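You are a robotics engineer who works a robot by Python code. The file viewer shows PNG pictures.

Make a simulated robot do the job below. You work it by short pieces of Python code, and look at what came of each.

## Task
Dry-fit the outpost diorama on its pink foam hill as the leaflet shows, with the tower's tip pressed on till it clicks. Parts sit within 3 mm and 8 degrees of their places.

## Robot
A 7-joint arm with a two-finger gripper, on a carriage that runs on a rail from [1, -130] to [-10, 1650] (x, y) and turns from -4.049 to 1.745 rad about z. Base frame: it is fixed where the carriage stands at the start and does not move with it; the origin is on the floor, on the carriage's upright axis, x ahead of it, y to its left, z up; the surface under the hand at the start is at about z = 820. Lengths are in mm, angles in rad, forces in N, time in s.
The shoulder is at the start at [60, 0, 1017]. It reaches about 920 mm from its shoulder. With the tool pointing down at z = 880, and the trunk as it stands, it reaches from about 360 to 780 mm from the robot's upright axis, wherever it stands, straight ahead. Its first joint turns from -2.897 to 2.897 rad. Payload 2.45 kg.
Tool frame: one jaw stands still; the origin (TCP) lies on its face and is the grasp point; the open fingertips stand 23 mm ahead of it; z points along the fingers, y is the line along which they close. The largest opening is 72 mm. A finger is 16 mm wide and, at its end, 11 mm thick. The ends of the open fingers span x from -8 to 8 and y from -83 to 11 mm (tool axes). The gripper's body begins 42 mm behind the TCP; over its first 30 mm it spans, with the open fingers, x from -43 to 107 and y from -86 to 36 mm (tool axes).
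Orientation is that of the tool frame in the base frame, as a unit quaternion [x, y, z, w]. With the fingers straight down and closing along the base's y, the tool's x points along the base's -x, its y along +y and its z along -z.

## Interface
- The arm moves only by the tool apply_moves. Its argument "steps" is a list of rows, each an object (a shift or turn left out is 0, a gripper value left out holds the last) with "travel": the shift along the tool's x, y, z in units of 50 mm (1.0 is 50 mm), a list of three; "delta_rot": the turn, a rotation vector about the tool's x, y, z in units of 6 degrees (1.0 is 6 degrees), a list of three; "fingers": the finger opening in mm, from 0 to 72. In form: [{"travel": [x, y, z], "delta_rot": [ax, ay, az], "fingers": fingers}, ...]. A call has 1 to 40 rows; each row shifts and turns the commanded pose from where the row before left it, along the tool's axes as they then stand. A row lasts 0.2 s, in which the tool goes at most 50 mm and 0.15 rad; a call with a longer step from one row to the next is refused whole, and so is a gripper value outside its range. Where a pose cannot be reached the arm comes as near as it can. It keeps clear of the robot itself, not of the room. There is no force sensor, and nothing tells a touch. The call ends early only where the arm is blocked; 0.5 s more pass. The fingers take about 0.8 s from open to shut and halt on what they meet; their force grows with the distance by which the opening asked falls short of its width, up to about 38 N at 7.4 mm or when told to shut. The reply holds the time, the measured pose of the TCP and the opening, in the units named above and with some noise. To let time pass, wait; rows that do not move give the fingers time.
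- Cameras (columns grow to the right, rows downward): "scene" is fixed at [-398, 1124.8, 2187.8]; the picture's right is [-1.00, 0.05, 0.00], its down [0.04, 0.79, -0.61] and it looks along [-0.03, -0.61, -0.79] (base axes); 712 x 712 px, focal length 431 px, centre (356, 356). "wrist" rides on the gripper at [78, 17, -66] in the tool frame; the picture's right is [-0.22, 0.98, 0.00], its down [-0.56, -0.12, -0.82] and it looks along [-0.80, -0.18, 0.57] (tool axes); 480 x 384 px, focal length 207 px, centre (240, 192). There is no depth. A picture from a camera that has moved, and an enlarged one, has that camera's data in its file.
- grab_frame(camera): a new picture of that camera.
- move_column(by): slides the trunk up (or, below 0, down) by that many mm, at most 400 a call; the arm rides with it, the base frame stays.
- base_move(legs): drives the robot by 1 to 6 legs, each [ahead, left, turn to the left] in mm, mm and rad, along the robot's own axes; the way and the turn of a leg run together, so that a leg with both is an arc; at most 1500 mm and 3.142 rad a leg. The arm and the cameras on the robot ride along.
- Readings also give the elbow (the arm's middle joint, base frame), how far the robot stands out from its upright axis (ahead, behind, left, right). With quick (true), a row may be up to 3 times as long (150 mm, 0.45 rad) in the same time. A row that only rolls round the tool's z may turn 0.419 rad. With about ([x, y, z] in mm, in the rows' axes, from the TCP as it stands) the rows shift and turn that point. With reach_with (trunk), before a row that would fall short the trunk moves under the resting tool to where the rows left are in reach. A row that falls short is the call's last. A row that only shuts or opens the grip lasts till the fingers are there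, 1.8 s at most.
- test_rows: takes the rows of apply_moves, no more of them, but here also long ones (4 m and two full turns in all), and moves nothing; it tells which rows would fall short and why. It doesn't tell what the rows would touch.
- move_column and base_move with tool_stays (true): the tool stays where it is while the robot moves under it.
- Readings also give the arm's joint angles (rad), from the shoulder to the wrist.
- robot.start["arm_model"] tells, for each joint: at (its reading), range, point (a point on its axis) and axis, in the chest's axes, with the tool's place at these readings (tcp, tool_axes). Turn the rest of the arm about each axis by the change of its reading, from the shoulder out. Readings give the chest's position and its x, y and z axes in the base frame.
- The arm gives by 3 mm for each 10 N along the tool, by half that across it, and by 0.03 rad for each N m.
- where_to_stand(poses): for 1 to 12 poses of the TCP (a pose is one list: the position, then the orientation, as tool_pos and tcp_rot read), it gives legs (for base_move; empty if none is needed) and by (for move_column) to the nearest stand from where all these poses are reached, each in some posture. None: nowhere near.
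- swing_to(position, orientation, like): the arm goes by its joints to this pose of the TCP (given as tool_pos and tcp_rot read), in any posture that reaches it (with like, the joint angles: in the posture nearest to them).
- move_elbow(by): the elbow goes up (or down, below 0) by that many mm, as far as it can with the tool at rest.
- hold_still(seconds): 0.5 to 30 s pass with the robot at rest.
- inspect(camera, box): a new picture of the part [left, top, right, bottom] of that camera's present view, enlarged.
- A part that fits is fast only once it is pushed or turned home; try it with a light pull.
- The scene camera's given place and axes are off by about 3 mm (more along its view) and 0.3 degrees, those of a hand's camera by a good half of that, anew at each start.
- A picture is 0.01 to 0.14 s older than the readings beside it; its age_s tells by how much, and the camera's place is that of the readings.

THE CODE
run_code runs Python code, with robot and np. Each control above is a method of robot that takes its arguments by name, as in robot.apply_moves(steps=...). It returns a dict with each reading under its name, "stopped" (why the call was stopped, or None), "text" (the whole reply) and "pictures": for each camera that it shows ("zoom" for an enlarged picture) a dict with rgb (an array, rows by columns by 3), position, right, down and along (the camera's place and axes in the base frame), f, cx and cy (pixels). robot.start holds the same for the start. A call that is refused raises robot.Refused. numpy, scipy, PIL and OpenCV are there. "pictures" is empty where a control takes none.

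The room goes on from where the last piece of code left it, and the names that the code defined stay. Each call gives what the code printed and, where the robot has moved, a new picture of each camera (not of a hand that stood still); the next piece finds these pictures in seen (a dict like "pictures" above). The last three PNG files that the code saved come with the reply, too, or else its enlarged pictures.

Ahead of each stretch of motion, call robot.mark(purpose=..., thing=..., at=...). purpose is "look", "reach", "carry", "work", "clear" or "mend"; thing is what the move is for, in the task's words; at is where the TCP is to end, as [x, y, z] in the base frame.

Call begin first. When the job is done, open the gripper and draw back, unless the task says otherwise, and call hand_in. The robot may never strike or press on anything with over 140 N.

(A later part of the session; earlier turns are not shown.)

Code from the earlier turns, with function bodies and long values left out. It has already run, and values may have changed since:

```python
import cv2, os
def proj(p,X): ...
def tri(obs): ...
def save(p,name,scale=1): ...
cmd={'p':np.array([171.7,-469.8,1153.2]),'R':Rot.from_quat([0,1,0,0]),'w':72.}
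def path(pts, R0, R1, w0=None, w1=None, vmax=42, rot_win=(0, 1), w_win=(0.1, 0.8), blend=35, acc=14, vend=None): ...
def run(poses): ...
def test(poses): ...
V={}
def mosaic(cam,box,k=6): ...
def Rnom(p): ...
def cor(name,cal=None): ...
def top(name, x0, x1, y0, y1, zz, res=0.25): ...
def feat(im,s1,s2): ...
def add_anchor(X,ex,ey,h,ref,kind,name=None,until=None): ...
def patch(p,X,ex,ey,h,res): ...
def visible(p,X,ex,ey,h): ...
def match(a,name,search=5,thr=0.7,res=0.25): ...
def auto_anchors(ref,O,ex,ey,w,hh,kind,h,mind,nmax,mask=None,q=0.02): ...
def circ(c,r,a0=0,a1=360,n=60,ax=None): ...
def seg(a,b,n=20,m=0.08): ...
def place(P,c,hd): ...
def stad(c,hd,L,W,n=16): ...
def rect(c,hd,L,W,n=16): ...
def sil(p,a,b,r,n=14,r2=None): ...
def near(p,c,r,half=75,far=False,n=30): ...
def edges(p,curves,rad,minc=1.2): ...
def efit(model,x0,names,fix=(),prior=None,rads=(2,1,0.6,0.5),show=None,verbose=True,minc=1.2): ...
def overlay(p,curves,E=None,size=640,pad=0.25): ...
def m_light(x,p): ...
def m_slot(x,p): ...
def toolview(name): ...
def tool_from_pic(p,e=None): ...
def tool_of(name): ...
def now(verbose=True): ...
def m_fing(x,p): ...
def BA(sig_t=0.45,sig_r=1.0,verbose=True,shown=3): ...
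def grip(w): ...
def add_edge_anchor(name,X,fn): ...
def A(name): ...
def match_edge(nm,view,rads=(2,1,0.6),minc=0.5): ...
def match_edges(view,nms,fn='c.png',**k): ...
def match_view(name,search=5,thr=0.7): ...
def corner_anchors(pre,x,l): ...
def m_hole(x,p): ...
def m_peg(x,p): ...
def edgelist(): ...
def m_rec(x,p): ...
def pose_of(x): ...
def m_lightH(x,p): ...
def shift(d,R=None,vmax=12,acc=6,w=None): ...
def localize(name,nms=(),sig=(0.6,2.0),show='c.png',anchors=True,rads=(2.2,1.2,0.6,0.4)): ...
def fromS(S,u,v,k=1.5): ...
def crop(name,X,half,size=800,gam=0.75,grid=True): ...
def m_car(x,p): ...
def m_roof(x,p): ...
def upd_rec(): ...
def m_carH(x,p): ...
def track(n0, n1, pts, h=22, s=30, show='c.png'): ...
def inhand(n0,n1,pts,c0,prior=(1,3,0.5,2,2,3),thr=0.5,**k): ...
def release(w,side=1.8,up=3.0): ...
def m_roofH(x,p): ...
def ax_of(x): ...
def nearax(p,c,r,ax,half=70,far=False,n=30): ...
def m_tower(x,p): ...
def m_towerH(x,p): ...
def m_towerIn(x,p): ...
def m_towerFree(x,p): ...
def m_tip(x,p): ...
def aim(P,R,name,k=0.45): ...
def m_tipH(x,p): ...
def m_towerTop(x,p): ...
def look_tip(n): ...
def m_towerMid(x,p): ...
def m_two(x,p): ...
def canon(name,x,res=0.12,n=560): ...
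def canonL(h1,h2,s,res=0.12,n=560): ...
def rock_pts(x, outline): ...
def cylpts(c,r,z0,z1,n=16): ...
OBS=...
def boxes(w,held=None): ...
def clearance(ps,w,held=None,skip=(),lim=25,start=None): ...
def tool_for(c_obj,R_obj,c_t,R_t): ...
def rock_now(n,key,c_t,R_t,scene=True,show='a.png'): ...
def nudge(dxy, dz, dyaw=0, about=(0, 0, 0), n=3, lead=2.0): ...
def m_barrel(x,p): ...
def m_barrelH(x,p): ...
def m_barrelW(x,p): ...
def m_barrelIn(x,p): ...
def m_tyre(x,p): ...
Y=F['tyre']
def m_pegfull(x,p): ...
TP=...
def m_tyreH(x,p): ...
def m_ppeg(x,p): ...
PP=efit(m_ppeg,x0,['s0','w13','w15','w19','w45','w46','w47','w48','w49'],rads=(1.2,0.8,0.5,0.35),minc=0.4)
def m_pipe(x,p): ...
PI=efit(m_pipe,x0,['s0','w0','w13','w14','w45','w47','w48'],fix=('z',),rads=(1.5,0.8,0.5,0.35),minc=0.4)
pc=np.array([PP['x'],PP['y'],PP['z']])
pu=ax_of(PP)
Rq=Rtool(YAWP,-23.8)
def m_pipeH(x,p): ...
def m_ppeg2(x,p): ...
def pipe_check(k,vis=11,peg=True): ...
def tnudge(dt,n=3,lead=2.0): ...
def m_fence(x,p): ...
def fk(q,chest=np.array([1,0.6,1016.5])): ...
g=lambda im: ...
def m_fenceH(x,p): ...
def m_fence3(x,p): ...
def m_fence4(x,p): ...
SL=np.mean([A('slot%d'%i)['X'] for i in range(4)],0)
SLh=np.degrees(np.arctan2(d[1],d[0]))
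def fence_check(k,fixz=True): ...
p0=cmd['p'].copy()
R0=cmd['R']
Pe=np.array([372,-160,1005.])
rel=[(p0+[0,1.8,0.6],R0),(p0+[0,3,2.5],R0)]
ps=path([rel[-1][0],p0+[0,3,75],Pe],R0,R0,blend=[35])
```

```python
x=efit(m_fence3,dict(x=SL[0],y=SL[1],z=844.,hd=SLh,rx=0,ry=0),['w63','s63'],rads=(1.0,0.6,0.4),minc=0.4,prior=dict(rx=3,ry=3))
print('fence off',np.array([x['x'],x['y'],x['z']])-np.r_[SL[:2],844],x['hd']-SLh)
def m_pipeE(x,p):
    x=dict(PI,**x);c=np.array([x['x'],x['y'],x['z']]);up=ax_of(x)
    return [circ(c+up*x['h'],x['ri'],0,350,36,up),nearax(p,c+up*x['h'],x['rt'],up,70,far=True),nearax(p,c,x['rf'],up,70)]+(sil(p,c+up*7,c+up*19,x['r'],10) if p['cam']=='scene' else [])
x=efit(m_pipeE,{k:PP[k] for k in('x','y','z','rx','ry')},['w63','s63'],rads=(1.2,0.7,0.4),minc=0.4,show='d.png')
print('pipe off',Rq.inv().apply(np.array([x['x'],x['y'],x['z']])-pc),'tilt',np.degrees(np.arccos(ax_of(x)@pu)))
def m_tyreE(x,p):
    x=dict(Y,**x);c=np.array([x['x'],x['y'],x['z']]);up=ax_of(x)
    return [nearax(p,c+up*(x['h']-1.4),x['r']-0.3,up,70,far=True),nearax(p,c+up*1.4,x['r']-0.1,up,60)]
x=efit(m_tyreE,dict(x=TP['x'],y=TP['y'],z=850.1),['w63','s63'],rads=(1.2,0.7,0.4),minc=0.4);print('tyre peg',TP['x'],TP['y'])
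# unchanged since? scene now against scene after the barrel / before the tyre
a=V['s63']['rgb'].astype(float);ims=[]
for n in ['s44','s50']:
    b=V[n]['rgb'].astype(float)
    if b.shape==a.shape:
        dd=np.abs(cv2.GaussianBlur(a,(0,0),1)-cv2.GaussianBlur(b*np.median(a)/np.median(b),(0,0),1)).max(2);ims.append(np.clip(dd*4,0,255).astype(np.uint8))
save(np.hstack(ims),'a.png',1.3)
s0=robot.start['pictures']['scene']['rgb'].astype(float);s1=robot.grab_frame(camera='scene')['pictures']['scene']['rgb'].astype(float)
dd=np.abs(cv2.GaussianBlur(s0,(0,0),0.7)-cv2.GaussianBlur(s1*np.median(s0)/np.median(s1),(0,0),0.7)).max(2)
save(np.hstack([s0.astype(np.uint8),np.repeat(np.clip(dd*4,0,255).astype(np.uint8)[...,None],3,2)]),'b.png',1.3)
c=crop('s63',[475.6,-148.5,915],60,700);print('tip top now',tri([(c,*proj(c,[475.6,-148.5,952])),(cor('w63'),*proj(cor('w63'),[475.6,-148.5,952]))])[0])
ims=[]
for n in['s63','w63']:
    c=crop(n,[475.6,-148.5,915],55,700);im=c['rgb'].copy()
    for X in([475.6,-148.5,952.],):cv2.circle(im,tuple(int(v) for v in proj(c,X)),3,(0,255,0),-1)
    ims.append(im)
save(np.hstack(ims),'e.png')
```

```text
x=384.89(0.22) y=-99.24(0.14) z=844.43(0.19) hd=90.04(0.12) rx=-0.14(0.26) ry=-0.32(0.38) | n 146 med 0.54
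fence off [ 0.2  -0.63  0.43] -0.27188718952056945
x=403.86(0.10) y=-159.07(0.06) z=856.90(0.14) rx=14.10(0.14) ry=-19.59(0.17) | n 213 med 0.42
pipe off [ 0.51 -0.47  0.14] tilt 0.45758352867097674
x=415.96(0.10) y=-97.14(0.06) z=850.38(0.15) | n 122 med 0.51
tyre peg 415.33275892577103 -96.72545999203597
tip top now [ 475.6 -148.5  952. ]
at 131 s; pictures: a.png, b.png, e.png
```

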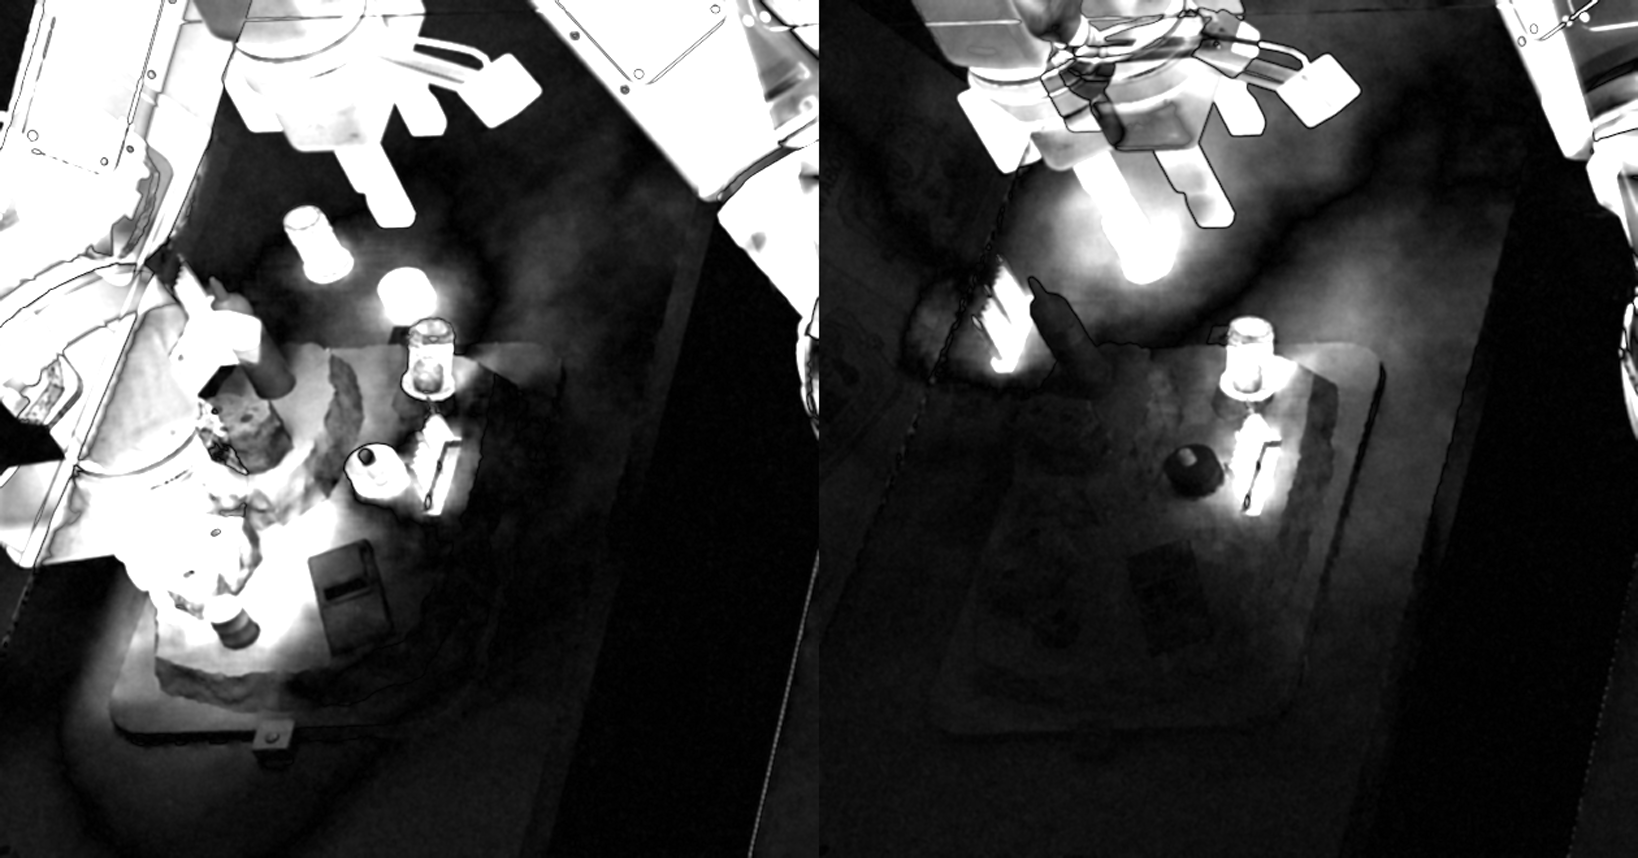

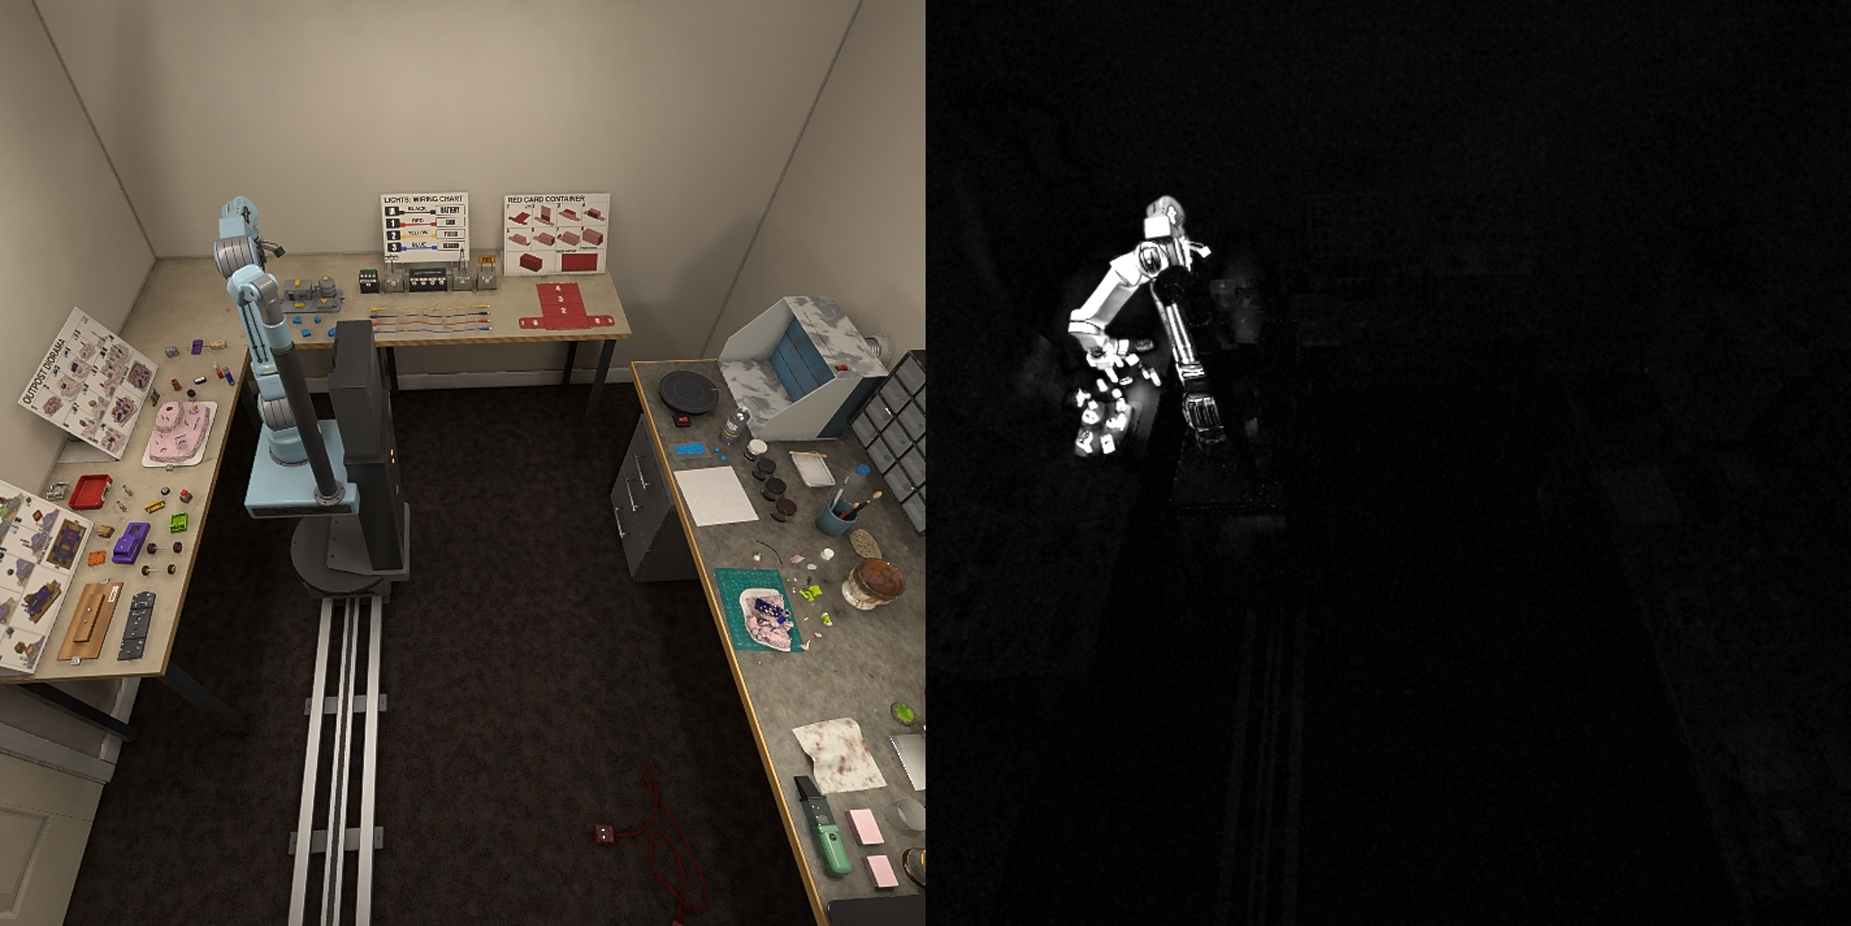

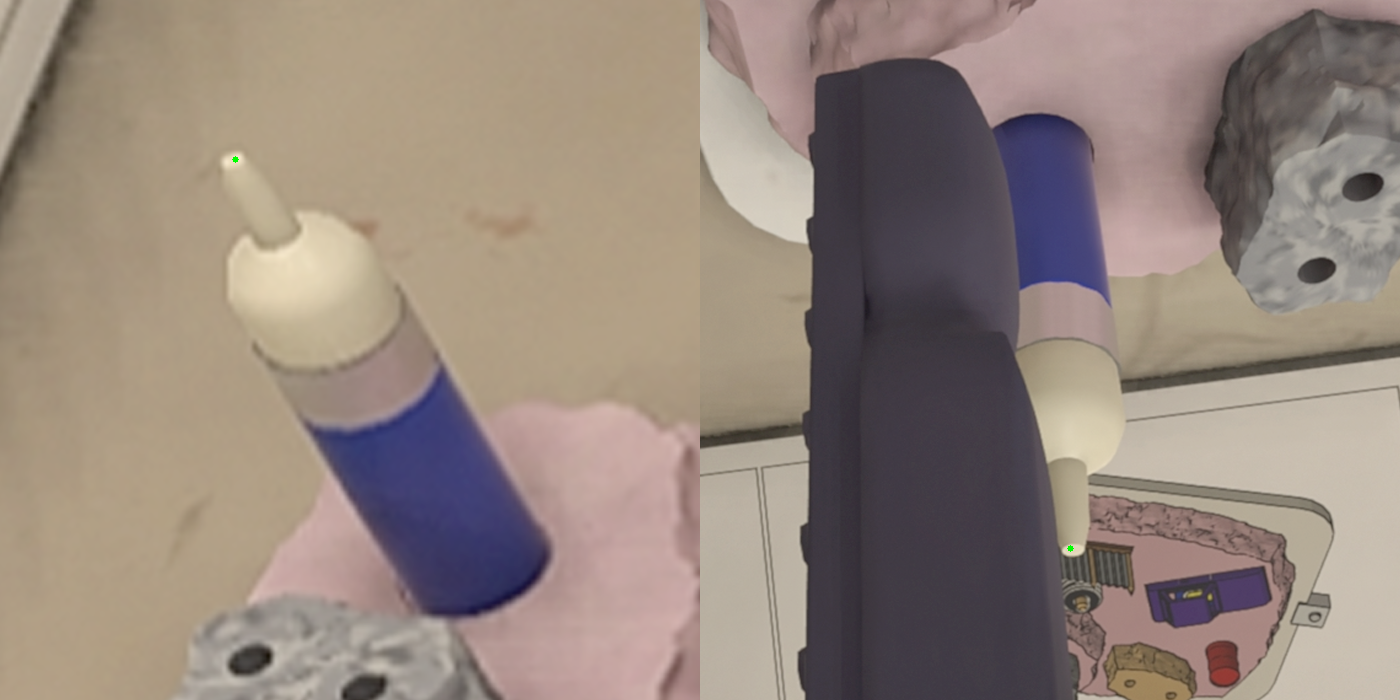

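Request:
hand_in()

```text
Handed in.
```

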